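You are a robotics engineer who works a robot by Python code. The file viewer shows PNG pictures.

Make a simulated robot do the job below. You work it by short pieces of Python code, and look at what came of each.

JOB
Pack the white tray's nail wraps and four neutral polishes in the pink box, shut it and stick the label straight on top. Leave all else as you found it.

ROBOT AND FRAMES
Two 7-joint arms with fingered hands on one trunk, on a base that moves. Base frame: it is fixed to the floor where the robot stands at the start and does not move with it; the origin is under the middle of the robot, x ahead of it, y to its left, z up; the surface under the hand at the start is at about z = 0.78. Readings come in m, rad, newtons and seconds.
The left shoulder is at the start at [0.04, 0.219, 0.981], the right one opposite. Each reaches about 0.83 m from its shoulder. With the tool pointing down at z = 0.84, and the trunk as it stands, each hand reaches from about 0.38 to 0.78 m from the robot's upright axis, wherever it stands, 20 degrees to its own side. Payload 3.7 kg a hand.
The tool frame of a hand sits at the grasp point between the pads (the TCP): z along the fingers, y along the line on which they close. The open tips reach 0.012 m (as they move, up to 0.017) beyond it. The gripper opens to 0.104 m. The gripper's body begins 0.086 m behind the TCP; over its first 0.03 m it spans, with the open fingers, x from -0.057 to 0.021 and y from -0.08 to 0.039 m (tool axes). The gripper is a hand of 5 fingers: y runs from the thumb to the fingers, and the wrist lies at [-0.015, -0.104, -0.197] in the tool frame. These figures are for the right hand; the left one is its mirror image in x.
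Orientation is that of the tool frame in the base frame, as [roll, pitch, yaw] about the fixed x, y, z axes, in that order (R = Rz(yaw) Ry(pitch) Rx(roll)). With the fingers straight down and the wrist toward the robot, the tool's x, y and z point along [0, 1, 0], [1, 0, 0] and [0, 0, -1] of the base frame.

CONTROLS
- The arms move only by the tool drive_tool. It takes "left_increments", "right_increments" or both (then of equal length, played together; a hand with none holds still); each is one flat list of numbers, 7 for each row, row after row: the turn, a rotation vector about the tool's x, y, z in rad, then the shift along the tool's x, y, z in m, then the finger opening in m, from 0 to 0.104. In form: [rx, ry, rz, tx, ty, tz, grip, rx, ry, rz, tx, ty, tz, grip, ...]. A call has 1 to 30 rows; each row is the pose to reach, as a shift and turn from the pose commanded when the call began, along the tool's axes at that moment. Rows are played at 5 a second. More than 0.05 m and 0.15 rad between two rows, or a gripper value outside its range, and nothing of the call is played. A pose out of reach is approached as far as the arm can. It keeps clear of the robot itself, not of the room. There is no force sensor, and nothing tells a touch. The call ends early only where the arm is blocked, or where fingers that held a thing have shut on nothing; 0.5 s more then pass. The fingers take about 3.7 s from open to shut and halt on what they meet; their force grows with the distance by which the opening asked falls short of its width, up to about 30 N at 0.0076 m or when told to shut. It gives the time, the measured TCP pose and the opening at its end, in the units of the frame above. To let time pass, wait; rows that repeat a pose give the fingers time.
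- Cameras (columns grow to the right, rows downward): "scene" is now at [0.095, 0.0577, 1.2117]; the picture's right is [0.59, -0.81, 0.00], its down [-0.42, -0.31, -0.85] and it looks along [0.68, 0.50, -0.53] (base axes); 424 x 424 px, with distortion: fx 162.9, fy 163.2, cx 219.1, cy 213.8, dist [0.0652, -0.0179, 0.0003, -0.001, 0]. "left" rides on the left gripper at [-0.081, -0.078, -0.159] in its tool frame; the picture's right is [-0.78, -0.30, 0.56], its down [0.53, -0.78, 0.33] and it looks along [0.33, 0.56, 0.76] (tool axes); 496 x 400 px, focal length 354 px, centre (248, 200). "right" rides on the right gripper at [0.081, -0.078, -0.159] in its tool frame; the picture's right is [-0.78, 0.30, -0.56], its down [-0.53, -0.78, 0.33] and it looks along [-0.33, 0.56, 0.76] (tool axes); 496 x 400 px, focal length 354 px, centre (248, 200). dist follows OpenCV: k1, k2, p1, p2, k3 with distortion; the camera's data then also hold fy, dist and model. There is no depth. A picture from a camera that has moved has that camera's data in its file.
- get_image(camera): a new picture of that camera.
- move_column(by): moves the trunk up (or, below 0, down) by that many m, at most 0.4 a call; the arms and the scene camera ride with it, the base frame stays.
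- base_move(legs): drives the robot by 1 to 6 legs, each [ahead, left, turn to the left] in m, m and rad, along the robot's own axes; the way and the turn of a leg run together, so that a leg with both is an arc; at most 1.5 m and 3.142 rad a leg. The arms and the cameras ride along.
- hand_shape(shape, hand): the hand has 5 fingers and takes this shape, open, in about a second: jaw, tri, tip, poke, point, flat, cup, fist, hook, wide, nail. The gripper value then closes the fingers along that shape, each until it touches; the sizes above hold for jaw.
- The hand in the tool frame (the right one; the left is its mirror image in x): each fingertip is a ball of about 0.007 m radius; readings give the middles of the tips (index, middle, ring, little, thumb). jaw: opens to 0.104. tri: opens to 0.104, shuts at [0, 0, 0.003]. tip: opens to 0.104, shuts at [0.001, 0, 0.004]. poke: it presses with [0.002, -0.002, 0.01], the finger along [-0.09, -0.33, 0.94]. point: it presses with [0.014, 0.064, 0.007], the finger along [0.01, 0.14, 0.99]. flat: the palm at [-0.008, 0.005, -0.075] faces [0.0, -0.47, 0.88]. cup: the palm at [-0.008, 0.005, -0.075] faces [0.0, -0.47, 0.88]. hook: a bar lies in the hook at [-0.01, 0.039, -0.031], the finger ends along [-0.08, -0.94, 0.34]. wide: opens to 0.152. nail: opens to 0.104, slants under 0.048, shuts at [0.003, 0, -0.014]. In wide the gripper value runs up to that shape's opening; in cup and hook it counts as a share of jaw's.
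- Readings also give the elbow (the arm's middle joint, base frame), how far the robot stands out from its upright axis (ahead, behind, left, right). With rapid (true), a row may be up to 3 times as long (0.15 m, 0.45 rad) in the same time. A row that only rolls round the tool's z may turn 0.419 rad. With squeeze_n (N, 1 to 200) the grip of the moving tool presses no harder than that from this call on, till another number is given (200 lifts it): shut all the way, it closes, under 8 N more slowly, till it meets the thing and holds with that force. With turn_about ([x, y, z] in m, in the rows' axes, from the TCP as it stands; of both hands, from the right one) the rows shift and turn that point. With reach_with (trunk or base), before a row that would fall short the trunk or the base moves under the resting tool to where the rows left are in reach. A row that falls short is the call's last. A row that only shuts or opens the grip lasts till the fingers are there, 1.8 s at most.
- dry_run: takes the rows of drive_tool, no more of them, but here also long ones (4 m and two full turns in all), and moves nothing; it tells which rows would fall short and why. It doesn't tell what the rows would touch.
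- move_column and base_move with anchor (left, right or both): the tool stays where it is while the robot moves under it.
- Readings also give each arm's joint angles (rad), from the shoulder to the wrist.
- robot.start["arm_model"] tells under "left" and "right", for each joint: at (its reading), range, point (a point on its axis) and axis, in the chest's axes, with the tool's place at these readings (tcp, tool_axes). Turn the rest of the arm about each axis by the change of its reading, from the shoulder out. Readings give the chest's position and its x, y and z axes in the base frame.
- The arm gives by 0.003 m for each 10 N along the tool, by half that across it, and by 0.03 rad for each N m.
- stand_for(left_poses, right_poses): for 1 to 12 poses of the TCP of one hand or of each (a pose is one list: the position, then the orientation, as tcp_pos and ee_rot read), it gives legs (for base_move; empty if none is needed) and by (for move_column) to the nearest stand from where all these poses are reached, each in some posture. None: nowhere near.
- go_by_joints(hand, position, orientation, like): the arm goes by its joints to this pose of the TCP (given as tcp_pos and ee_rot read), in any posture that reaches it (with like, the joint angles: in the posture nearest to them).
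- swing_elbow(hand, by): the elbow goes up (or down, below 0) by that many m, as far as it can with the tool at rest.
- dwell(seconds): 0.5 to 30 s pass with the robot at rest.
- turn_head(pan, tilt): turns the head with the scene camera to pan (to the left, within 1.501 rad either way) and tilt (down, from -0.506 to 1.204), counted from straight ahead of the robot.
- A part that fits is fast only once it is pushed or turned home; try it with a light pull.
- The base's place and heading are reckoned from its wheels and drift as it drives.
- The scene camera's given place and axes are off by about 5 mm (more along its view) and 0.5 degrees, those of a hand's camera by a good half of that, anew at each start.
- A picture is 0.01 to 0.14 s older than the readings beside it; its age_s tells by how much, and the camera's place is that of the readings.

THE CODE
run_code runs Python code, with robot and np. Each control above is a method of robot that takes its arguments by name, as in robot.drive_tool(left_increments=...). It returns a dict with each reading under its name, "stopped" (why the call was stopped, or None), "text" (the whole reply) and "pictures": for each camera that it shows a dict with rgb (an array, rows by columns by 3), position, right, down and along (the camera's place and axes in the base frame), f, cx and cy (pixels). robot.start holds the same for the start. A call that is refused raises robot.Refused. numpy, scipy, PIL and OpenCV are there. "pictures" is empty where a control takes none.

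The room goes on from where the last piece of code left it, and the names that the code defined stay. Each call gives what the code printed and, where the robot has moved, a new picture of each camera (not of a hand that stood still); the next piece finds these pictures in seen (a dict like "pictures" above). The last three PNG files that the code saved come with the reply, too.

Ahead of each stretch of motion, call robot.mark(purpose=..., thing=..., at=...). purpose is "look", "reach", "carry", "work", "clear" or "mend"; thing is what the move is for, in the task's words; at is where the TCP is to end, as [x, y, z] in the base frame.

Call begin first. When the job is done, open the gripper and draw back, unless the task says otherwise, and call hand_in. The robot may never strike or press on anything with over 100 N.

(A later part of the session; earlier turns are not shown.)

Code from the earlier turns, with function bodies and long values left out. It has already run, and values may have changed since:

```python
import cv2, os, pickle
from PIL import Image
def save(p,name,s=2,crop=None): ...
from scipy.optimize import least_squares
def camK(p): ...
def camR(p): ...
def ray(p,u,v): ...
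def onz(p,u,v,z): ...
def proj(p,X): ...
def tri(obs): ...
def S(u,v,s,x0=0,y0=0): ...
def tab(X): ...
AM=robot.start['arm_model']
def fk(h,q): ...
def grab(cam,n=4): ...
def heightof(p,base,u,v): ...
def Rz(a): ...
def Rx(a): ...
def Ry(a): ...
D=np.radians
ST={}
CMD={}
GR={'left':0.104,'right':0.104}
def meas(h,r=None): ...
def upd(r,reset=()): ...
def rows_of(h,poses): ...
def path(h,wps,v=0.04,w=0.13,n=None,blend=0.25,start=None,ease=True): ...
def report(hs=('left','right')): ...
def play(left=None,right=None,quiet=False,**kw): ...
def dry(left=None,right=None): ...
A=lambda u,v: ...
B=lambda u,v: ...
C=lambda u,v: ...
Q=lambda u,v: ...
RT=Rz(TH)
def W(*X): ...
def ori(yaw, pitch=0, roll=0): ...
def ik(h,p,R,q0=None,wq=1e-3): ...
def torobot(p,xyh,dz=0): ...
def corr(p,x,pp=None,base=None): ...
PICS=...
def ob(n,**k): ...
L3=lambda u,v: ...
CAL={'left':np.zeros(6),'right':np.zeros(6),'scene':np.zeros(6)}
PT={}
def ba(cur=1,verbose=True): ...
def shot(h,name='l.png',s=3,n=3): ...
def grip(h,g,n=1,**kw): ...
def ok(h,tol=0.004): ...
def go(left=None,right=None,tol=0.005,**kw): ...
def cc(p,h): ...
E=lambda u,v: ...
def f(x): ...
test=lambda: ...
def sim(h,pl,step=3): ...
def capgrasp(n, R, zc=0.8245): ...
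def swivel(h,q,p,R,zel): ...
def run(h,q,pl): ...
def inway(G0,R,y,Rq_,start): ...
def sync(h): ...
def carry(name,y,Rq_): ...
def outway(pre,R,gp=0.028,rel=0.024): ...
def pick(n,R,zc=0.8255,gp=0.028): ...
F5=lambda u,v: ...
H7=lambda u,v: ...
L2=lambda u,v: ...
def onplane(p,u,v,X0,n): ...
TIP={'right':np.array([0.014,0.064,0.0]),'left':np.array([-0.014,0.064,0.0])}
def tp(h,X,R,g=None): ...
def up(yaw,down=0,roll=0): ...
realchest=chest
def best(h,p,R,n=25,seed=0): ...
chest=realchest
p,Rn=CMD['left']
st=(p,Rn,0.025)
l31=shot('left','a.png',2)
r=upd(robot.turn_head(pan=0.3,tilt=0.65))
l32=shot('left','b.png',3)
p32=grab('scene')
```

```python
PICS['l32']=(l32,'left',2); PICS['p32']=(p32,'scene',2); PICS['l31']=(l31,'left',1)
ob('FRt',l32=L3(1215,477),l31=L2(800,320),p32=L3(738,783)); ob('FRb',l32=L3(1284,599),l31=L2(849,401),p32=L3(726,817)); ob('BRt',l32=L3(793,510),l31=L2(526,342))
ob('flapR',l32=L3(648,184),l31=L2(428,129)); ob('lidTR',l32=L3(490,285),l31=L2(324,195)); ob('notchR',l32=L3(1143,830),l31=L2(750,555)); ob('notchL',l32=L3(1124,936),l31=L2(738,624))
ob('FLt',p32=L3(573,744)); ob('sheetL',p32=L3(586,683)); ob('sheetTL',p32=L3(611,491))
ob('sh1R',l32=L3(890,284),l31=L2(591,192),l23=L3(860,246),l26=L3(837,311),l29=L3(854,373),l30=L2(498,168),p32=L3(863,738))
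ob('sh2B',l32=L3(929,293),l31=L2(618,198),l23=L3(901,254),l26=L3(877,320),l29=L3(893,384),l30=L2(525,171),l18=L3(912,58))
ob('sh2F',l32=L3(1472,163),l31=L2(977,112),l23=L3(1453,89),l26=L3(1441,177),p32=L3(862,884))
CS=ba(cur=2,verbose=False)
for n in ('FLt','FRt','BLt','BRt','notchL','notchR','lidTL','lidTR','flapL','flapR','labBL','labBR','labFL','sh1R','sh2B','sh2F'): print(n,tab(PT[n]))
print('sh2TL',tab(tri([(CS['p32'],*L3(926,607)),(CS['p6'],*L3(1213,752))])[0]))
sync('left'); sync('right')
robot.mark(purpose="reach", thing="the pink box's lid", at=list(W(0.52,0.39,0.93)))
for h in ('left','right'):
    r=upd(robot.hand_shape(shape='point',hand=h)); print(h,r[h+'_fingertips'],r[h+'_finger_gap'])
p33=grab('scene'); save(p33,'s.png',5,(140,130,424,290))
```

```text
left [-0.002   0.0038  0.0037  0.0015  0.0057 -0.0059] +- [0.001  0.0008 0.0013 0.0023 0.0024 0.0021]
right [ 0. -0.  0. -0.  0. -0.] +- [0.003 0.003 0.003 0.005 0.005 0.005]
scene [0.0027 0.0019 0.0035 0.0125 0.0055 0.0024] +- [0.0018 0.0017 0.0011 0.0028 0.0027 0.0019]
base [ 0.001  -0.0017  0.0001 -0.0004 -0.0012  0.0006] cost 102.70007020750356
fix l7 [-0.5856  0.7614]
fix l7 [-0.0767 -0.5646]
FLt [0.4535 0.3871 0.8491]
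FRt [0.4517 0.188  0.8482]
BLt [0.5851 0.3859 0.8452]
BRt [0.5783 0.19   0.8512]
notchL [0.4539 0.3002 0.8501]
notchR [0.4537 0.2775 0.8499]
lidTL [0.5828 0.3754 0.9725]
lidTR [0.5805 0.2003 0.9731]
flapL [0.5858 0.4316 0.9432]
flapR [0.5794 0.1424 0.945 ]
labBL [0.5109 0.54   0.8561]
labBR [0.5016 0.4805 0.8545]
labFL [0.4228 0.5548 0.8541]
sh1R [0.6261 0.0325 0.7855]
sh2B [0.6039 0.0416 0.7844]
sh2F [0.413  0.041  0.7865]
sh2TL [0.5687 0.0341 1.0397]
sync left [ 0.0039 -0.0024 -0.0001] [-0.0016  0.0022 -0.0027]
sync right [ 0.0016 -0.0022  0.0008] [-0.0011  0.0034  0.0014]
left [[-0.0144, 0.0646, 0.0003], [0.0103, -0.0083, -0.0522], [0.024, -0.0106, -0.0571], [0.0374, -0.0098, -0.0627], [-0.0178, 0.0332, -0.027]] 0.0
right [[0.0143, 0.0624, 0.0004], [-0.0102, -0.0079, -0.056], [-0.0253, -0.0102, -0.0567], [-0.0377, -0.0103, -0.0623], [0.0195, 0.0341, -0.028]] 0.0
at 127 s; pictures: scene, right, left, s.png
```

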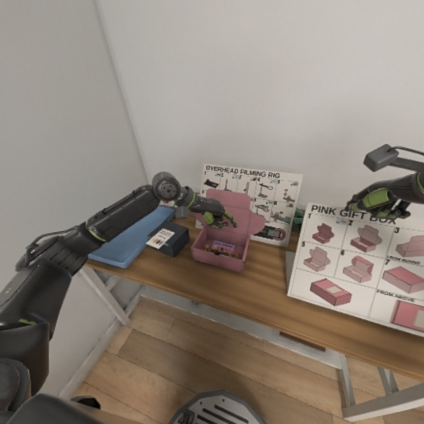

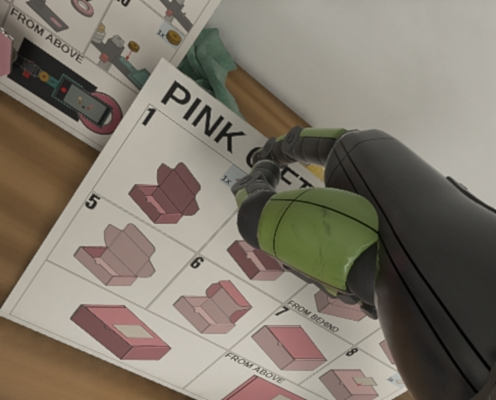

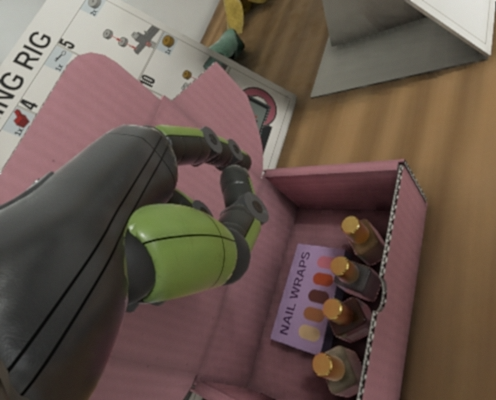

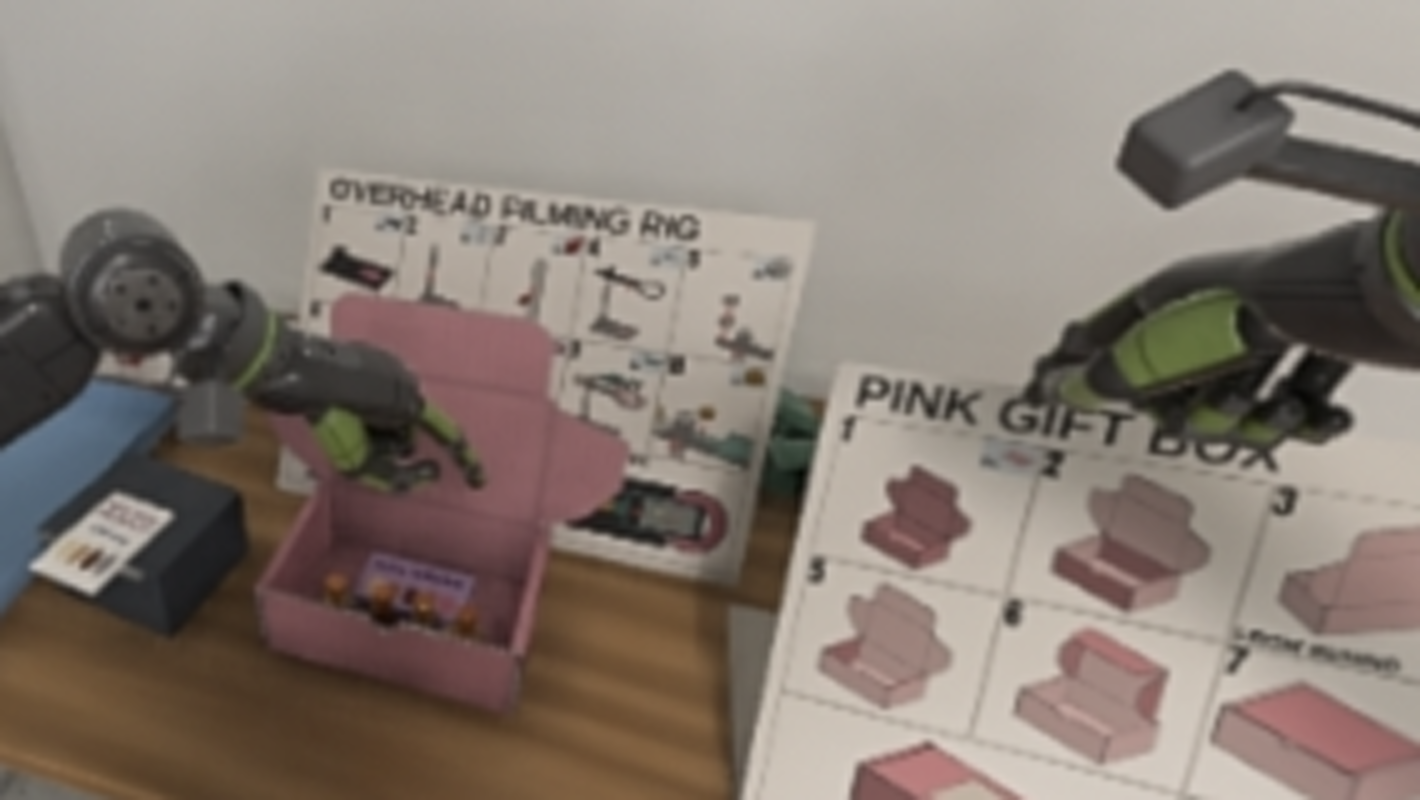

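```python
GR['left']=GR['right']=0.104
l33=shot('left',None); c=cc(l33,'left'); pt,Rt=l33['tcp']
for n,uv,x in [('PIP',(211,141),-0.022),('DIP',(234,150),-0.021),('thIP',(256,209),-0.026),('thMCP',(228,258),-0.014),('thbase',(135,260),-0.012),('idxMCP',(150,158),-0.018)]:
    print(n,Rt.T@(onplane(c,*uv,pt+Rt@[x,0,0],Rt[:,0])-pt))
def chain(*sp):
    out=[]
    for a,b in zip(sp[:-1],sp[1:]):
        a=np.array(a);b=np.array(b); n=max(2,int(np.linalg.norm(b[:3]-a[:3])/0.006)); out+=[a+(b-a)*t for t in np.linspace(0,1,n)]
    return out
def handmodel(h):
    m={'tip':[np.array([0.014,0.064,0,0.007])],
       'index':chain((0.014,0.0625,-0.012,0.0075),(0.013,0.055,-0.035,0.009),(0.010,0.028,-0.080,0.013)),
       'thumb':chain((0.019,0.034,-0.027,0.008),(0.017,0.019,-0.024,0.009),(0.010,-0.013,-0.033,0.014),(0.003,-0.045,-0.08,0.018)),
       'curl':sum([chain((x,-0.009,-0.056,0.007),(x,-0.008,-0.040,0.008),(x,0.014,-0.040,0.009),(x,0.028,-0.083,0.012)) for x in(-0.010,-0.028,-0.046)],[]),
       'palm':chain((0.002,0.015,-0.09,0.02),(-0.002,-0.05,-0.13,0.025))+chain((-0.037,0.015,-0.09,0.02),(-0.032,-0.05,-0.13,0.025))+chain((-0.015,-0.06,-0.14,0.035),(-0.015,-0.104,-0.197,0.047)),
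       'cam':[np.array([0.085,-0.085,-0.168,0.028])]}
    m={k:np.array(v) for k,v in m.items()}
    if h=='left':
        for v in m.values(): v[:,0]*=-1
    return m
HM={h:handmodel(h) for h in ('left','right')}
def spheres(h,pose):
    return {k:np.c_[(pose[0]+v[:,:3]@pose[1].T)@RT,v[:,3]] for k,v in HM[h].items()}
def polyd(Pn,poly):
    poly=np.array(poly); n=np.cross(poly[1]-poly[0],poly[2]-poly[0]); n/=np.linalg.norm(n)
    dn=(Pn-poly[0])@n; ins=np.ones(len(Pn),bool); de=np.full(len(Pn),9.)
    for a,b in zip(poly,np.roll(poly,-1,0)):
        ins&=((Pn-a)@np.cross(n,b-a))>=0
        t=np.clip((Pn-a)@(b-a)/np.dot(b-a,b-a),0,1); de=np.minimum(de,np.linalg.norm(Pn-a-t[:,None]*(b-a),axis=1))
    return np.where(ins,abs(dn),de)
BX=dict(x=0.5825,y=0.2885,z=0.8485,yaw=-0.7); LL=0.1245; HW=0.088
def bx(u,v,w): return np.array([BX['x'],BX['y'],BX['z']])+Rz(D(BX['yaw']))@np.array([u,v,w])   # box frame at hinge middle -> table frame
def lid(th,s,v,w):  # s from hinge, v to the left, w toward the inside
    return bx(-s*np.cos(D(th))-w*np.sin(D(th)),v,s*np.sin(D(th))-w*np.cos(D(th)))
def tuck(th,ph,t,v,o=0): return lid(th,LL+t*np.cos(D(ph))+o*np.sin(D(ph)),v,t*np.sin(D(ph))-o*np.cos(D(ph)))
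def flap(th,ph,sg,s,w,o=0): return lid(th,s,sg*(HW+w*np.cos(D(ph))+o*np.sin(D(ph))),w*np.sin(D(ph))-o*np.cos(D(ph)))
FO=[(0,0.117),(0.0575,0.0965),(0.057,0.053),(0.045,0.031),(0.027,0.0126),(0.014,0.0045),(0,0.001)]
def world(th=90,ph=0,fl=0,fr=0):
    w={'lid':[lid(th,s,v,0) for s,v in[(0,-HW),(LL,-HW),(LL,HW),(0,HW)]],
       'tuck':[tuck(th,ph,t,v) for t,v in[(0,-.084),(.047,-.083),(.06,-.07),(.06,.07),(.047,.083),(0,.084)]],
       'flapL':[flap(th,fl,1,s,w) for w,s in FO],'flapR':[flap(th,fr,-1,s,w) for w,s in FO],
       'front':[bx(-.128,v,z) for v,z in[(-.099,0),(.099,0),(.099,-.067),(-.099,-.067)]],
       'wallL':[bx(u,.097,z) for u,z in[(0,0),(-.128,0),(-.128,-.067),(0,-.067)]],'wallR':[bx(u,-.097,z) for u,z in[(0,0),(-.128,0),(-.128,-.067),(0,-.067)]],
       'sheet1':[(0.628,0.455,0.782),(0.778,0.455,1.045),(0.778,0.03,1.045),(0.628,0.03,0.782)],
       'sheet2':[(0.413,0.041,0.782),(0.567,0.041,1.045),(0.567,-0.39,1.045),(0.413,-0.39,0.782)],
       'disp':[(0.569,0.56,0.855),(0.45,0.58,0.855),(0.42,0.556,0.855),(0.41,0.495,0.855),(0.432,0.465,0.855),(0.548,0.445,0.855)],
       'table':[(0.31,-0.42,0.782),(0.95,-0.42,0.782),(0.95,0.95,0.782),(0.31,0.95,0.782)]}
    return w
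def clear(h,pose,w,lim=0.006,other=None):
    sp=spheres(h,pose); out={}
    for k,v in sp.items():
        for n,poly in w.items():
            d=(polyd(v[:,:3],poly)-v[:,3]).min()-0.0013
            if d<lim: out[k+'-'+n]=round(float(d)*1000)
    if other is not None:
        o=spheres('left' if h=='right' else 'right',other)
        ds={k+'/'+k2:(np.linalg.norm(v[:,None,:3]-v2[None,:,:3],axis=2)-v[:,None,3]-v2[None,:,3]).min() for k,v in sp.items() for k2,v2 in o.items()}
        k=min(ds,key=ds.get); out['hands '+k]=round(float(ds[k])*1000)
    return out
for o in [(-5,25,-35),(-15,20,-45),(-10,35,-35),(-20,30,-40),(-15,45,-25)]:
    Ls=tp('left',lid(90,0.100,0.087,0.0088),ori(*o)); print(o,[clear('left',Ls,world(90,ph)) for ph in (0,90,110,135)])
Ls=tp('left',lid(90,0.100,0.087,0.0088),ori(-10,30,-40))
for o in [(15,0),(15,-10),(0,0)]:
    print(o)
    for ph in (0,30,60,90,120,140):
        print('  ',ph,clear('right',tp('right',tuck(90,ph,0.045,-0.025,0.0085),ori(*o)),world(90,ph),other=Ls))
```

```text
PIP [-0.022   0.0436 -0.0464]
DIP [-0.021   0.0544 -0.0208]
thIP [-0.026   0.0044 -0.034 ]
thMCP [-0.014  -0.0179 -0.0495]
thbase [-0.012  -0.0284 -0.0948]
idxMCP [-0.018   0.0106 -0.0876]
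(-5, 25, -35) [{'tip-lid': 0, 'tip-flapL': 1, 'index-flapL': 5}, {'tip-lid': 0, 'tip-flapL': 1, 'index-flapL': 5}, {'tip-lid': 0, 'tip-flapL': 1, 'index-flapL': 5}, {'tip-lid': 0, 'tip-tuck': 3, 'tip-flapL': 1, 'index-tuck': 2, 'index-flapL': 5}]
(-15, 20, -45) [{'tip-lid': 0, 'tip-flapL': 1, 'index-lid': 5, 'index-flapL': 2}, {'tip-lid': 0, 'tip-flapL': 1, 'index-lid': 5, 'index-flapL': 2}, {'tip-lid': 0, 'tip-flapL': 1, 'index-lid': 5, 'index-flapL': 2}, {'tip-lid': 0, 'tip-tuck': 3, 'tip-flapL': 1, 'index-lid': 5, 'index-tuck': 5, 'index-flapL': 2}]
(-10, 35, -35) [{'tip-lid': 0, 'tip-flapL': 1, 'index-flapL': 6}, {'tip-lid': 0, 'tip-flapL': 1, 'index-flapL': 6}, {'tip-lid': 0, 'tip-flapL': 1, 'index-flapL': 6}, {'tip-lid': 0, 'tip-tuck': 3, 'tip-flapL': 1, 'index-tuck': 3, 'index-flapL': 6}]
(-20, 30, -40) [{'tip-lid': 0, 'tip-flapL': 1, 'index-lid': 6, 'index-flapL': 3}, {'tip-lid': 0, 'tip-flapL': 1, 'index-lid': 6, 'index-flapL': 3}, {'tip-lid': 0, 'tip-flapL': 1, 'index-lid': 6, 'index-flapL': 3}, {'tip-lid': 0, 'tip-tuck': 3, 'tip-flapL': 1, 'index-lid': 6, 'index-tuck': 4, 'index-flapL': 3}]
(-15, 45, -25) [{'tip-lid': 0, 'tip-flapL': 1}, {'tip-lid': 0, 'tip-flapL': 1}, {'tip-lid': 0, 'tip-flapL': 1}, {'tip-lid': 0, 'tip-tuck': 3, 'tip-flapL': 1, 'index-tuck': 2}]
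(15, 0)
   0 {'tip-tuck': 0, 'index-tuck': -3, 'hands tip/tip': 119}
   30 {'tip-tuck': 0, 'index-tuck': 4, 'hands tip/tip': 117}
   60 {'tip-tuck': 0, 'hands tip/tip': 113}
   90 {'tip-tuck': 0, 'hands tip/tip': 108}
   120 {'tip-tuck': 0, 'hands tip/tip': 104}
   140 {'tip-tuck': 0, 'hands tip/tip': 101}
(15, -10)
   0 {'tip-tuck': 0, 'index-tuck': 0, 'hands tip/tip': 119}
   30 {'tip-tuck': 0, 'hands tip/tip': 117}
   60 {'tip-tuck': 0, 'hands tip/tip': 113}
   90 {'tip-tuck': 0, 'hands tip/tip': 108}
   120 {'tip-tuck': 0, 'hands tip/tip': 104}
   140 {'tip-tuck': 0, 'hands index/tip': 101}
(0, 0)
   0 {'tip-tuck': 0, 'index-tuck': -3, 'hands tip/tip': 119}
   30 {'tip-tuck': 0, 'index-tuck': 4, 'hands tip/tip': 117}
   60 {'tip-tuck': 0, 'hands tip/tip': 113}
   90 {'tip-tuck': 0, 'hands tip/tip': 108}
   120 {'tip-tuck': 0, 'hands tip/tip': 104}
   140 {'tip-tuck': 0, 'hands tip/tip': 101}
at 127 s; pictures: none, as the robot has not moved
```

```python
def handmodel(h):
    m={'tip':[np.array([0.014,0.0637,0,0.007])],
       'index':chain((0.014,0.060,-0.010,0.007),(0.014,0.0545,-0.021,0.008),(0.013,0.044,-0.046,0.009),(0.010,0.022,-0.086,0.013)),
       'thumb':chain((0.019,0.034,-0.027,0.008),(0.017,0.008,-0.031,0.009),(0.008,-0.016,-0.046,0.014),(0.003,-0.035,-0.09,0.018)),
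       'curl':sum([chain((x,-0.009,-0.056,0.007),(x,-0.008,-0.040,0.008),(x,0.014,-0.040,0.009),(x,0.026,-0.083,0.012)) for x in(-0.010,-0.028,-0.046)],[]),
       'palm':chain((0.002,0.015,-0.09,0.02),(-0.002,-0.05,-0.13,0.025))+chain((-0.037,0.015,-0.09,0.02),(-0.032,-0.05,-0.13,0.025))+chain((-0.015,-0.06,-0.14,0.035),(-0.015,-0.104,-0.197,0.047)),
       'cam':[np.array([0.085,-0.085,-0.168,0.028])]}
    m={k:np.array(v) for k,v in m.items()}
    if h=='left':
        for v in m.values(): v[:,0]*=-1
    return m
HM={h:handmodel(h) for h in ('left','right')}
def both(wl,wr,**kw):
    n=max(len(path('left',wl,**kw)),len(path('right',wr,**kw)))
    return path('left',wl,n=n,**kw),path('right',wr,n=n,**kw)
def check(pl,pr,w,lim=0.008):
    n=len(pl or pr)
    for i in range(n):
        a=pl[i] if pl else CMD['left']; b=pr[i] if pr else CMD['right']; ww=w(i) if callable(w) else w
        x=clear('left',a,ww,lim); y=clear('right',b,ww,lim,other=a); y={k:v for k,v in y.items() if not(k.startswith('hands') and v>25)}
        if x or y: print(i,'L',x,'R',y)
RL=ori(-12,25,-35); RR=ori(18,-10)
pl,pr=both([tp('left',(0.545,0.36,0.945),ori(-22,21,-27)),tp('left',lid(90,0.100,0.0865,0.010),RL)],
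           [tp('right',(0.54,0.13,1.075),ori(10,-5)),tp('right',(0.603,0.252,1.068),RR),tp('right',tuck(90,0,0.045,-0.03,0.016),RR)],v=0.033,w=0.11,blend=0.2)
check(pl,pr,world()); sim('left',pl,20); sim('right',pr,5)
robot.mark(purpose="reach", thing="the pink box's front flap", at=list(pr[-1][0]))
r=go(left=pl,right=pr); print(r['left_fingertips'][0],r['right_fingertips'][0])
def views(crop=(150,150,300,290)):
    a=shot('left','l.png',2); b=shot('right','r.png',2); s=grab('scene'); save(s,'s.png',7,crop); return a,b,s
l34,r34,p34=views()
```

```text
11 L {'tip-lid': 6, 'tip-flapL': 6} R {'index-tuck': 8}
12 L {'tip-lid': 2, 'tip-flapL': 2, 'index-flapL': 8} R {'tip-tuck': 7, 'index-tuck': 4}
[0.491 0.301 0.929] [ 1.05  0.87 -0.8   1.81  1.46 -1.17 -0.16] 0.0 elb [0.215 0.595 0.995] wr [0.424 0.421 1.106] cam [0.366 0.338 1.074]
[0.523 0.398 0.914] [ 0.57  1.12 -0.53  1.73  1.81 -0.59 -0.05] 0.0 elb [0.115 0.643 0.975] wr [0.393 0.553 1.009] cam [0.385 0.452 1.041]
[ 0.461 -0.048  1.062] [ 1.91  0.87 -1.4   1.93 -1.78  1.58 -2.1 ] 0.0 elb [ 0.224 -0.306  1.163] wr [ 0.358 -0.064  1.26 ] cam [0.384 0.032 1.222]
[0.483 0.097 1.078] [ 1.92  0.43 -1.41  1.62 -1.72  1.58 -2.12] 0.0 elb [ 0.295 -0.192  1.194] wr [0.399 0.068 1.284] cam [0.406 0.166 1.243]
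[0.546 0.221 1.063] [ 1.88 -0.05 -1.43  0.91 -1.69  1.49 -2.48] 0.0 elb [ 0.319 -0.04   1.188] wr [0.485 0.186 1.275] cam [0.474 0.283 1.233]
[0.543 0.226 1.029] [ 1.83 -0.03 -1.46  1.   -1.72  1.45 -2.42] 0.0 elb [ 0.325 -0.048  1.172] wr [0.482 0.19  1.241] cam [0.471 0.287 1.199]
left T [0.5221 0.3971 0.9147] err [-0.0005 -0.0006  0.0005] rot [-0.002  0.001 -0.002] gap 0.0 elb [0.1115 0.6452 0.9735] q [ 0.56  1.11 -0.52  1.75  1.78 -0.59 -0.02]
right T [0.5427 0.2253 1.0295] err [ 0.0002 -0.0002  0.0004] rot [-0.001  0.004  0.   ] gap 0.0961 elb [ 0.3204 -0.0528  1.1809] q [ 1.86 -0.   -1.52  1.02 -1.66  1.41 -2.41]
[-0.0137, 0.0638, 0.0003] [0.0138, 0.0626, 0.0002]
at 131 s; pictures: scene, right, left, l.png, r.png, s.png
```

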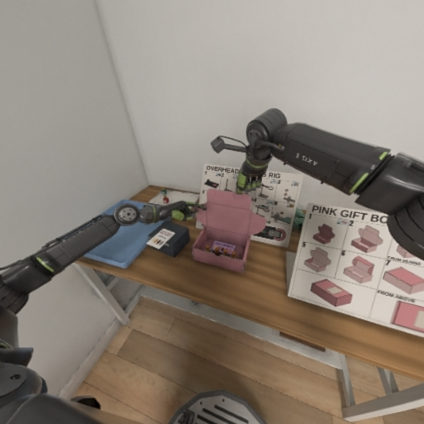

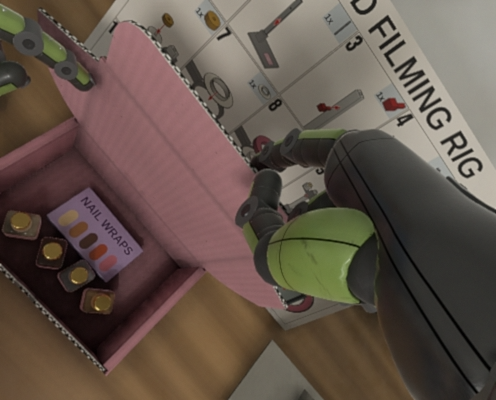

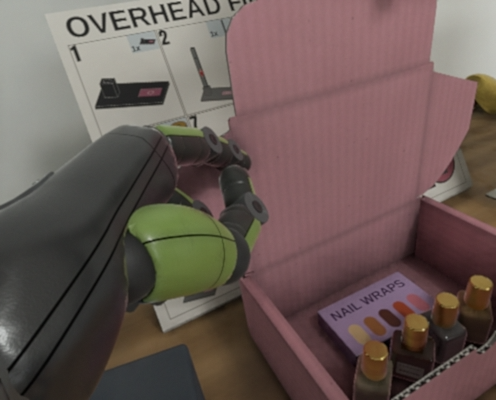

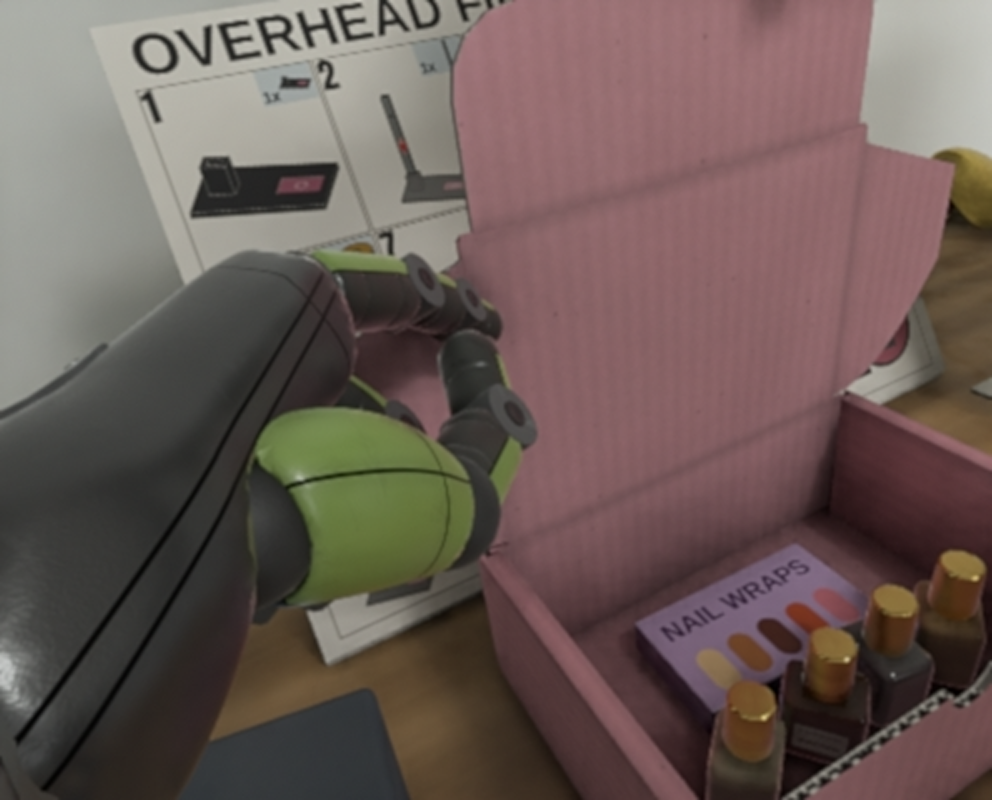

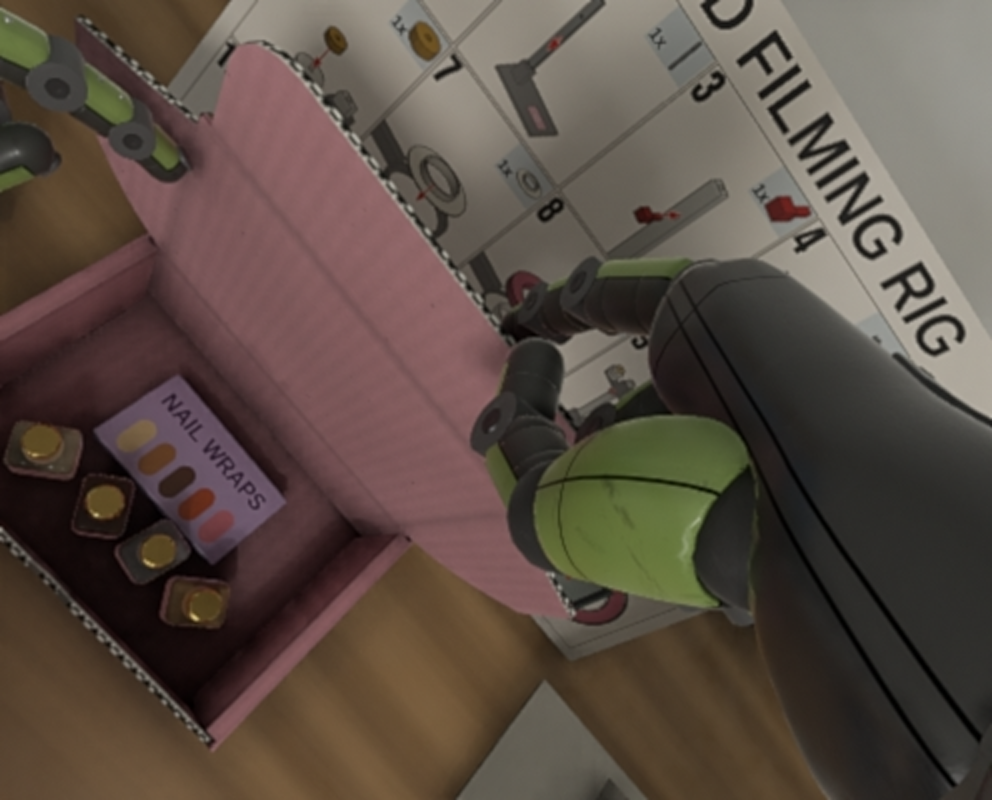

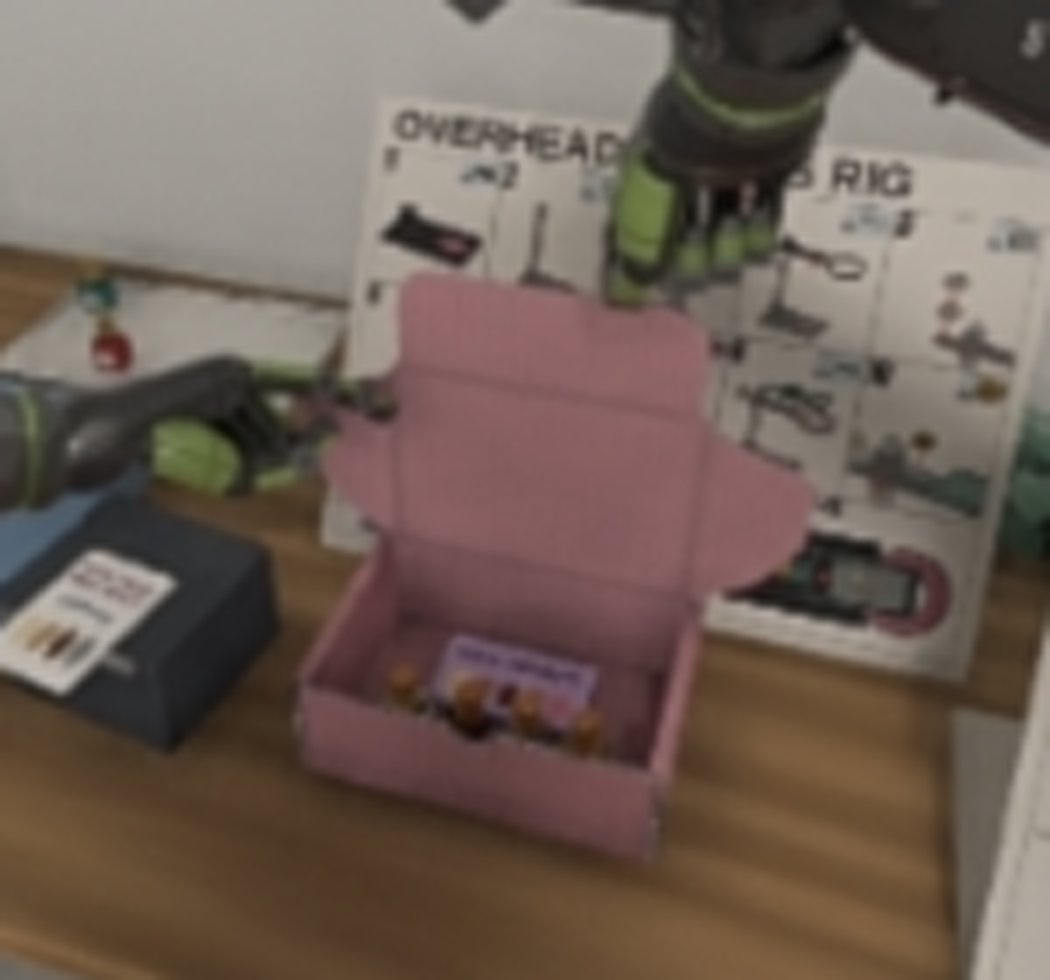

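```python
def tuckpose(ph,th=89.3):
    t=np.interp(ph,[0,20,150],[0.045,0.045,0.036]); o=np.interp(ph,[0,25],[0.013,0.0085])
    return tp('right',tuck(th,ph,t,-0.03,o),ori(18,np.interp(ph,[0,40,150],[-10,-10,15])))
phs=[2,8,17,28,40,53,66,79,90,98]
pr=[tuckpose(a) for a in phs]
check(None,pr,lambda i:world(89.3,phs[i]),0.003)
robot.mark(purpose="work", thing="the pink box's front flap", at=list(tuckpose(140)[0]))
r=go(right=pr); print(r['left_fingertips'][0],r['right_fingertips'][0]); report(('left',))
l35,r35,p35=views()
```

```text
0 L {'tip-lid': 1, 'tip-flapL': 1} R {'index-tuck': 2}
1 L {'tip-lid': 1, 'tip-flapL': 1} R {'tip-tuck': 3, 'index-tuck': 3}
2 L {'tip-lid': 1, 'tip-flapL': 1} R {'tip-tuck': 1, 'index-tuck': 3}
3 L {'tip-lid': 1, 'tip-flapL': 1} R {'tip-tuck': 0}
4 L {'tip-lid': 1, 'tip-flapL': 1} R {'tip-tuck': 0}
5 L {'tip-lid': 1, 'tip-flapL': 1} R {'tip-tuck': 0}
6 L {'tip-lid': 1, 'tip-flapL': 1} R {'tip-tuck': 0}
7 L {'tip-lid': 1, 'tip-flapL': 1} R {'tip-tuck': 0}
8 L {'tip-lid': 1, 'tip-flapL': 1} R {'tip-tuck': 0}
9 L {'tip-lid': 1, 'tip-flapL': 1} R {'tip-tuck': 0}
right T [0.485  0.23   0.9864] err [0.0012 0.004  0.0145] rot [ 0.026 -0.038 -0.004] gap 0.0 elb [ 0.3243 -0.1135  1.1734] q [ 1.84  0.19 -1.62  1.67 -2.02  1.28 -1.87]
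Traceback (most recent call last):
  File "code60", line 9, in <module>
    r=go(right=pr); print(r['left_fingertips'][0],r['right_fingertips'][0]); report(('left',))
  File "code23", line 17, in go
    if ps: ok(h,tol)
           ~~^^^^^^^
  File "code23", line 6, in ok
    if e>tol: raise RuntimeError('short by %.4f'%e)
              ^^^^^^^^^^^^^^^^^^^^^^^^^^^^^^^^^^^^^
RuntimeError: short by 0.0151
at 133 s; pictures: scene, right
```

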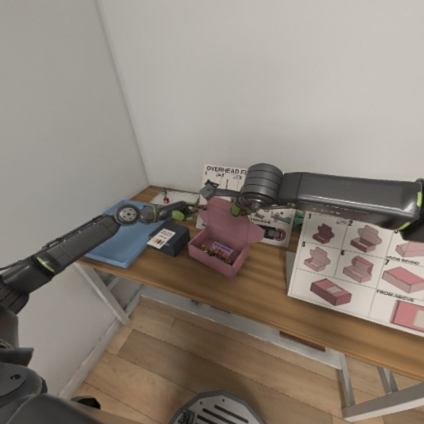

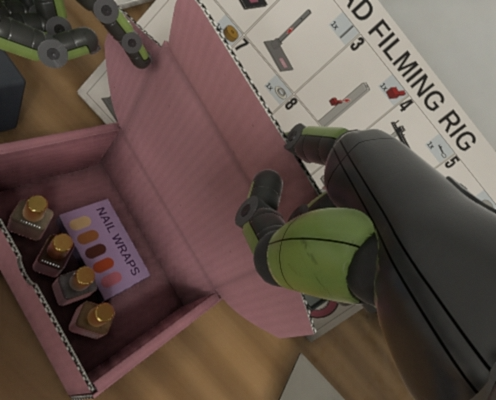

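```python
print(ST['text']); 
l35,r35,p35=views()
```

```text
clock: 133.4
left_tcp_pos: [0.4172, 0.504, 0.9151]
left_ee_rot: [2.622, 0.546, 1.298]
left_finger_gap: 0.0
left_shape: point
left_fingertips: [[-0.0137, 0.0638, 0.0003], [0.0101, -0.0075, -0.0571], [0.0236, -0.0102, -0.0618], [0.0371, -0.01, -0.0667], [-0.018, 0.0311, -0.0275]]
left_joint angles: [0.565, 1.11, -0.524, 1.744, 1.782, -0.592, -0.028]
left_elbow: [-0.0335, 0.6557, 0.974]
right_tcp_pos: [0.4211, 0.3328, 0.9864]
right_ee_rot: [3.04, -0.003, 2.107]
right_finger_gap: 0.0
right_shape: point
right_fingertips: [[0.0134, 0.0691, -0.0029], [-0.0093, -0.0074, -0.0595], [-0.025, -0.0103, -0.0626], [-0.0365, -0.0097, -0.0671], [0.0168, 0.0309, -0.0267]]
right_joint angles: [1.838, 0.19, -1.616, 1.669, -2.016, 1.276, -1.868]
right_elbow: [0.3415, -0.0379, 1.1734]
right joints allow a turn about the tool's z of: [1.571, -0.698]
trunk travel left (down, up): [-0.327, 0.144]
robot x, y, heading: [-0.0533, 0.1376, 0.225]
stands out: [0.602, 0.386, 0.575, 0.311]
chest position: [-0.0543, 0.1405, 1.0904]
chest axes: [[0.9751, 0.2217, 0.001], [-0.2217, 0.9751, -0.002], [-0.0014, 0.0018, 1.0]]
head pan, tilt: [0.3, 0.649]
at 133 s; pictures: l.png, r.png, s.png
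```

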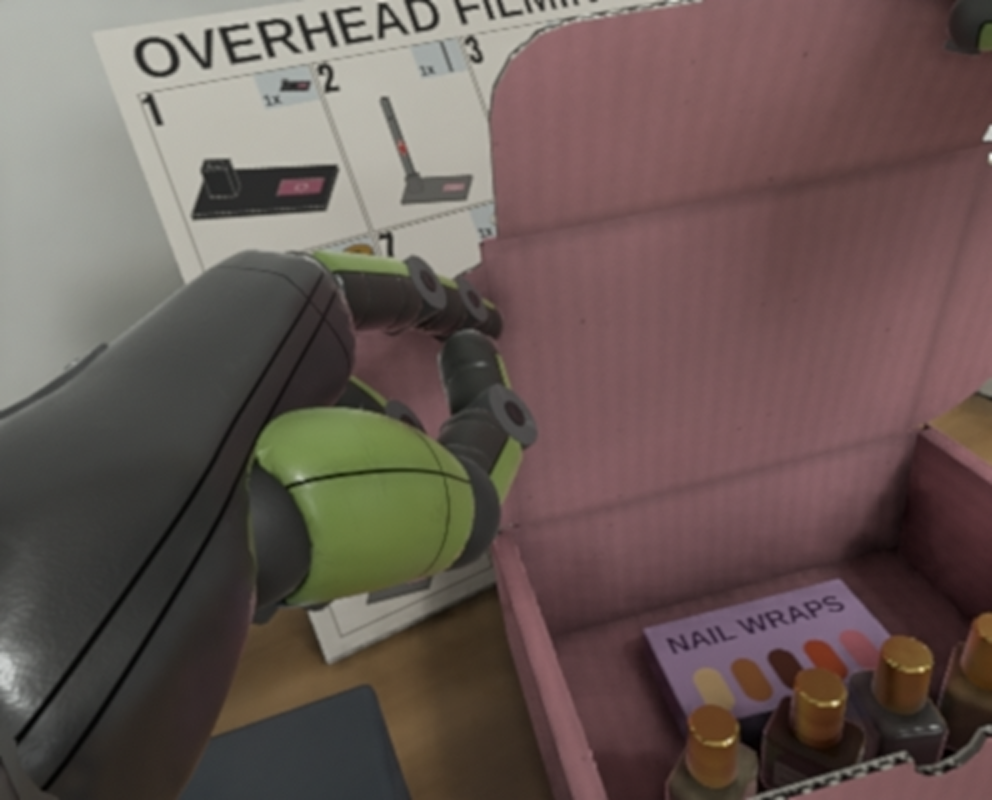

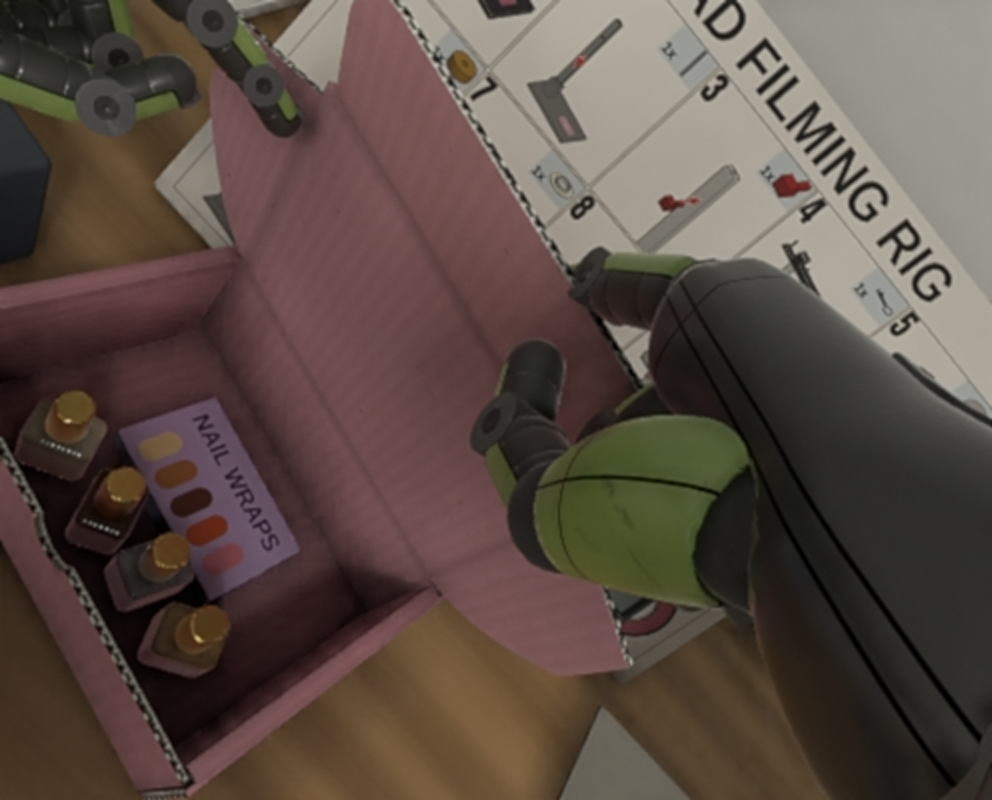

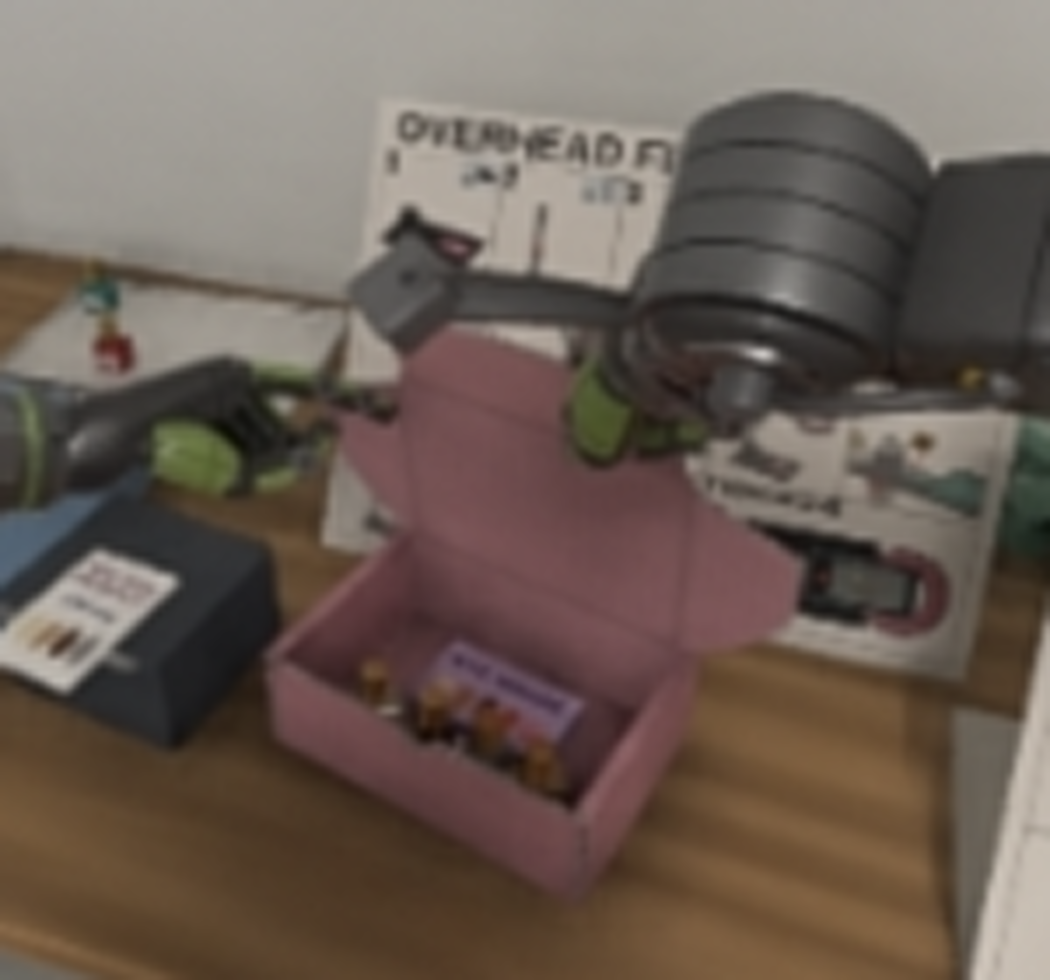

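```python
STT=dict(th=90.,ph=0.,fl=0.,fr=0.)
def mp(n,s=None):
    s=s or STT; th,ph,fl,fr=s['th'],s['ph'],s['fl'],s['fr']; sg=1 if n[-1]=='L' else -1; k=n[:-1]
    return {'Ft':lambda:bx(-.1295,sg*.0995,0.0005),'Fb':lambda:bx(-.1295,sg*.0985,-.066),'Bt':lambda:bx(-.001,sg*.0985,0.0005),'notch':lambda:bx(-.1285,sg*.0115,0.001),
      'lid':lambda:lid(th,LL,sg*HW,0),'flap':lambda:flap(th,fl if sg>0 else fr,sg,0.0965,0.0575),'flapk':lambda:flap(th,fl if sg>0 else fr,sg,0.053,0.057),'Bi':lambda:bx(-.0015,sg*.09,-.064),
      'tuck':lambda:tuck(th,ph,0.0555,sg*0.0785)}[k]()
def overlay(p,h,name,s=2,crop=None,st=None):
    st=st or STT; c=cc(p,h); im=p['rgb']; x0=y0=0
    if crop: x0,y0,x1,y1=crop; im=im[y0:y1,x0:x1]
    im=cv2.resize(im,None,fx=s,fy=s,interpolation=cv2.INTER_CUBIC).copy()
    w=world(st['th'],st['ph'],st['fl'],st['fr'])
    for k in ('lid','tuck','flapL','flapR','front','wallL','wallR'):
        poly=np.array(w[k])@RT.T
        for a,b in zip(poly,np.roll(poly,-1,0)):
            X=np.linspace(a,b,12); X=X[(X-c['position'])@c['along']>0.03]
            if len(X)>1:
                U=(proj(c,X)+.5-[x0,y0])*s-.5; cv2.polylines(im,[np.round(U*16).astype(np.int32)],False,(0,255,0) if k in('front','wallL','wallR') else (0,255,255),1,cv2.LINE_AA,4)
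    Image.fromarray(im).save(name)
def fit(obs,edges=(),free=('x','y','yaw','th','ph','fl','fr')):
    """obs: (camera, name, uv); edges: (camera, function giving two model points, uv)"""
    get=lambda k: BX[k] if k in BX else STT[k]
    x0=np.array([get(k) for k in free],float); sc=np.array([0.02 if k in 'xyz' else 20 for k in free])
    def f(x):
        for k,v in zip(free,x): (BX if k in BX else STT)[k]=float(v)
        res=[]
        for c,n,uv in obs: res+=list(proj(c,W(mp(n)))[0]-uv)
        for c,fn,uv in edges:
            a,b=[W(q) for q in fn()]; o,rr=ray(c,*uv); nn=np.cross(a-o,b-o); res.append(np.dot(nn/np.linalg.norm(nn),rr)*c['f'])
        return np.r_[res,(x-x0)/sc*0.3]
    s=least_squares(f,x0,x_scale=sc,loss='soft_l1',f_scale=2); f(s.x)
    print({k:round(get(k),4) for k in free},'res',s.fun[:-len(free)].round(1))
tuckedge=lambda:(tuck(STT['th'],STT['ph'],0.06,-0.06),tuck(STT['th'],STT['ph'],0.06,0.06))
tuckcrease=lambda:(lid(STT['th'],LL,-0.06,0),lid(STT['th'],LL,0.06,0))
fronttop=lambda:(bx(-.1285,-.09,0.001),bx(-.1285,.09,0.001))
# calibrate the right camera on the picture taken before the box turned
o34=[('FtR',L2(213,751)),('BtR',L2(411,540)),('BtL',L2(150,235)),('flapL',L2(79,19)),('flapR',L2(573,615)),('lidL',L2(208,116))]
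ltip=l34['tcp'][0]+l34['tcp'][1]@TIP['left']
def f(x):
    c=corr(r34,x); return np.r_[np.ravel([proj(c,W(mp(n)))[0]-uv for n,uv in o34]),proj(c,PT['sh2B'])[0]-L2(547,679),proj(c,PT['sh1R'])[0]-L2(573,660),(proj(c,ltip)[0]-L2(168,162))/2,x/np.array([.003]*3+[.005]*3)]
s=least_squares(f,np.zeros(6),x_scale=0.003); CAL['right']=s.x; print(s.x,s.fun.round(1))
cl,cr,cs_=cc(l35,'left'),cc(r35,'right'),cc(p35,'scene'); V7=lambda u,v:S(u,v,7,150,150)
fit([(cr,'BtL',L2(234,246)),(cr,'BtR',L2(441,596)),(cr,'FtR',L2(190,792)),(cr,'flapR',L2(630,667)),(cr,'lidL',L2(332,86)),(cl,'lidL',L2(479,243)),(cl,'BtR',L2(927,427)),(cl,'notchL',L2(908,757)),(cl,'notchR',L2(975,738)),(cs_,'FtL',V7(262,655)),(cs_,'FtR',V7(588,818)),(cs_,'FbR',V7(578,905))],
    [(cr,tuckedge,L2(400,5)),(cr,tuckedge,L2(565,265)),(cl,tuckedge,L2(600,14))],free=('x','y','yaw','th','ph','fr'))
overlay(l35,'left','l.png'); overlay(r35,'right','r.png')
```

```text
[-0.0026 -0.0009 -0.0016 -0.0021 -0.004   0.0021] [ 1.1 -0.5  1.1 -0.   0.2  0.4  0.2 -0.5  0.5 -0.2 -1.9 -0.8 -1.9  0.4 -0.8  1.2  1.6  1.5 -0.9 -0.3 -0.5 -0.4 -0.8  0.4]
{'x': 0.5679, 'y': 0.2836, 'yaw': -15.5241, 'th': 83.6375, 'ph': 12.6818, 'fr': -0.1587} res [ 1.3  1.7  1.3  0.9  0.7  2.2  0.3  0.3 -1.  -0.2 -3.8 -1.8 -1.2 -0.  -3.9  1.6  1.7 -0.6  0.  -0.4 -0.6  0.3 -0.4 -0.5  0.2  0.5 -2.3]
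at 133 s; pictures: l.png, r.png
```

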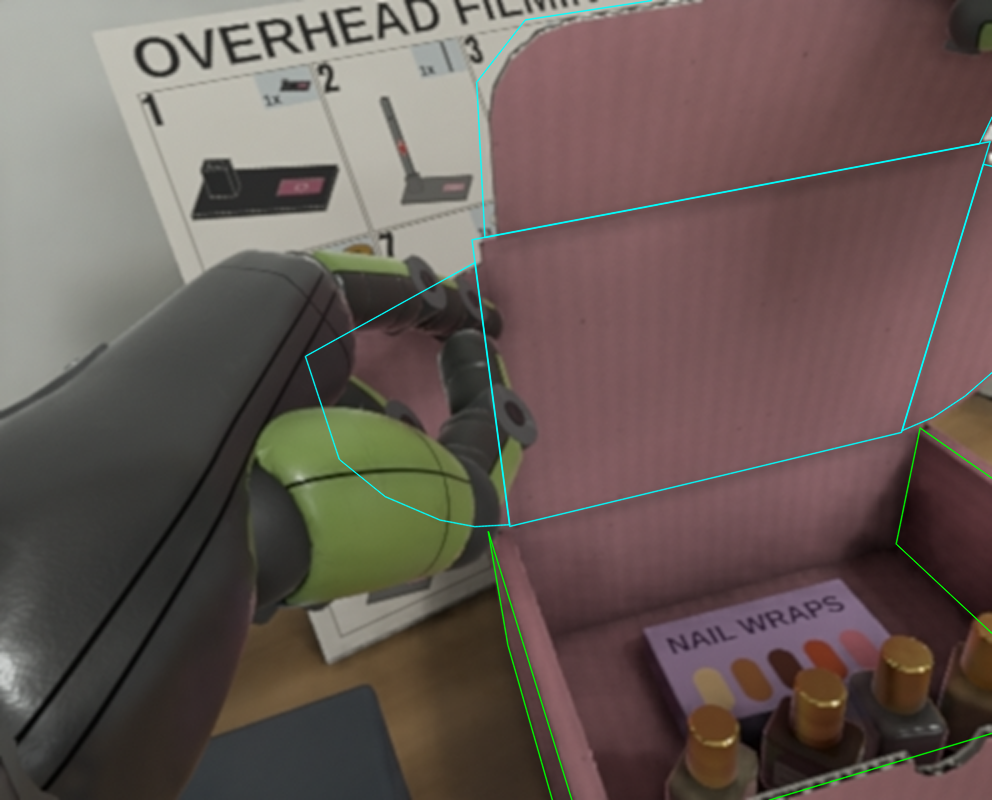

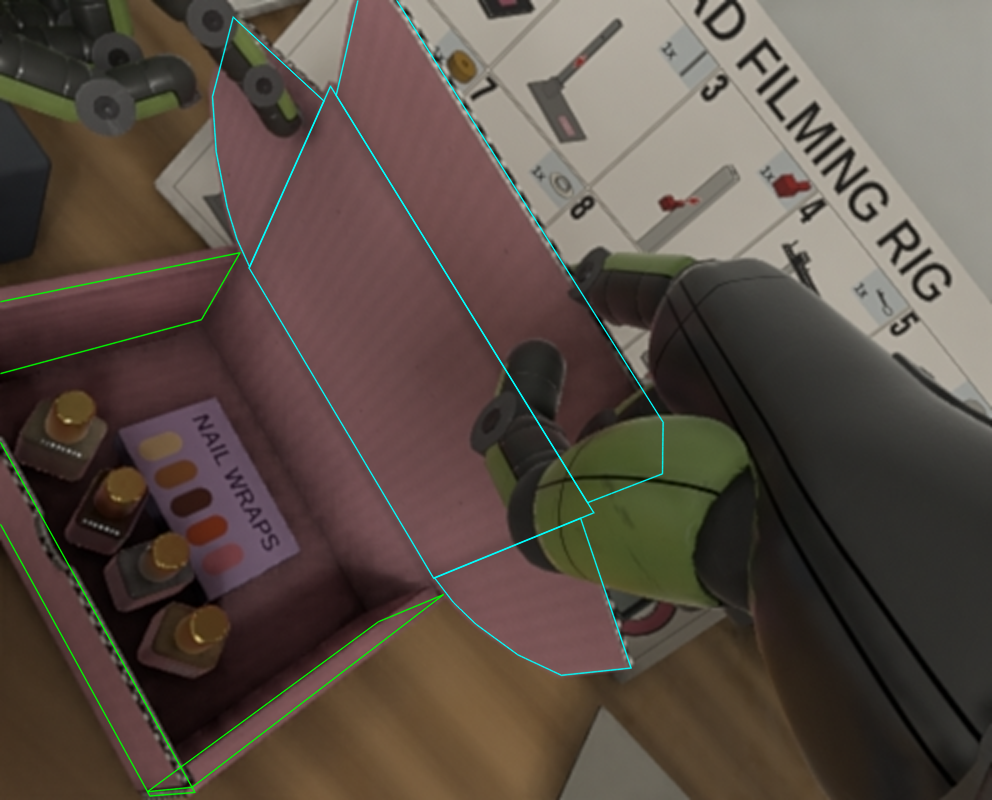

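```python
w=world(STT['th'],STT['ph'],0,0)
print(clear('right',meas('right'),w,0.012)); print(clear('left',meas('left'),w,0.012))
p_,R_=meas('right')
for v in (-0.08,-0.06,-0.04,-0.02,0.0):
    print(v,[ (R_.T@(W(tuck(STT['th'],STT['ph'],t,v))-p_)).round(4) for t in (0.06,0.03,0.0)])
def inlid(X):
    o=lid(STT['th'],0,0,0); A=np.array([lid(STT['th'],*e)-o for e in np.eye(3)]); return A@(np.array(X)-o)
tipnow=lambda h: tab(meas(h)[0]+meas(h)[1]@np.array(ST[h+'_fingertips'][0]))
print('left tip s,v,w',inlid(tipnow('left')),'right',inlid(tipnow('right')))
save(r35,'a.png',7,(230,100,380,240))
```

```text
{'tip-tuck': -8, 'index-tuck': -8, 'thumb-tuck': 10, 'curl-tuck': 8}
{'tip-lid': 3, 'tip-flapL': 3, 'index-lid': 10, 'index-flapL': 9}
-0.08 [array([-0.0227,  0.0277, -0.04  ]), array([-0.0281,  0.033 , -0.011 ]), array([-0.0336,  0.0382,  0.018 ])]
-0.06 [array([-0.0059,  0.0386, -0.0389]), array([-0.0114,  0.0439, -0.0098]), array([-0.0169,  0.0491,  0.0192])]
-0.04 [array([ 0.0108,  0.0495, -0.0377]), array([ 0.0053,  0.0548, -0.0087]), array([-0.0001,  0.0601,  0.0204])]
-0.02 [array([ 0.0275,  0.0604, -0.0365]), array([ 0.022 ,  0.0657, -0.0075]), array([0.0166, 0.071 , 0.0215])]
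0.0 [array([ 0.0442,  0.0714, -0.0354]), array([ 0.0388,  0.0766, -0.0063]), array([0.0333, 0.0819, 0.0227])]
left tip s,v,w [0.1024 0.0889 0.0107] right [ 0.1487 -0.0251 -0.0008]
at 133 s; pictures: a.png
```

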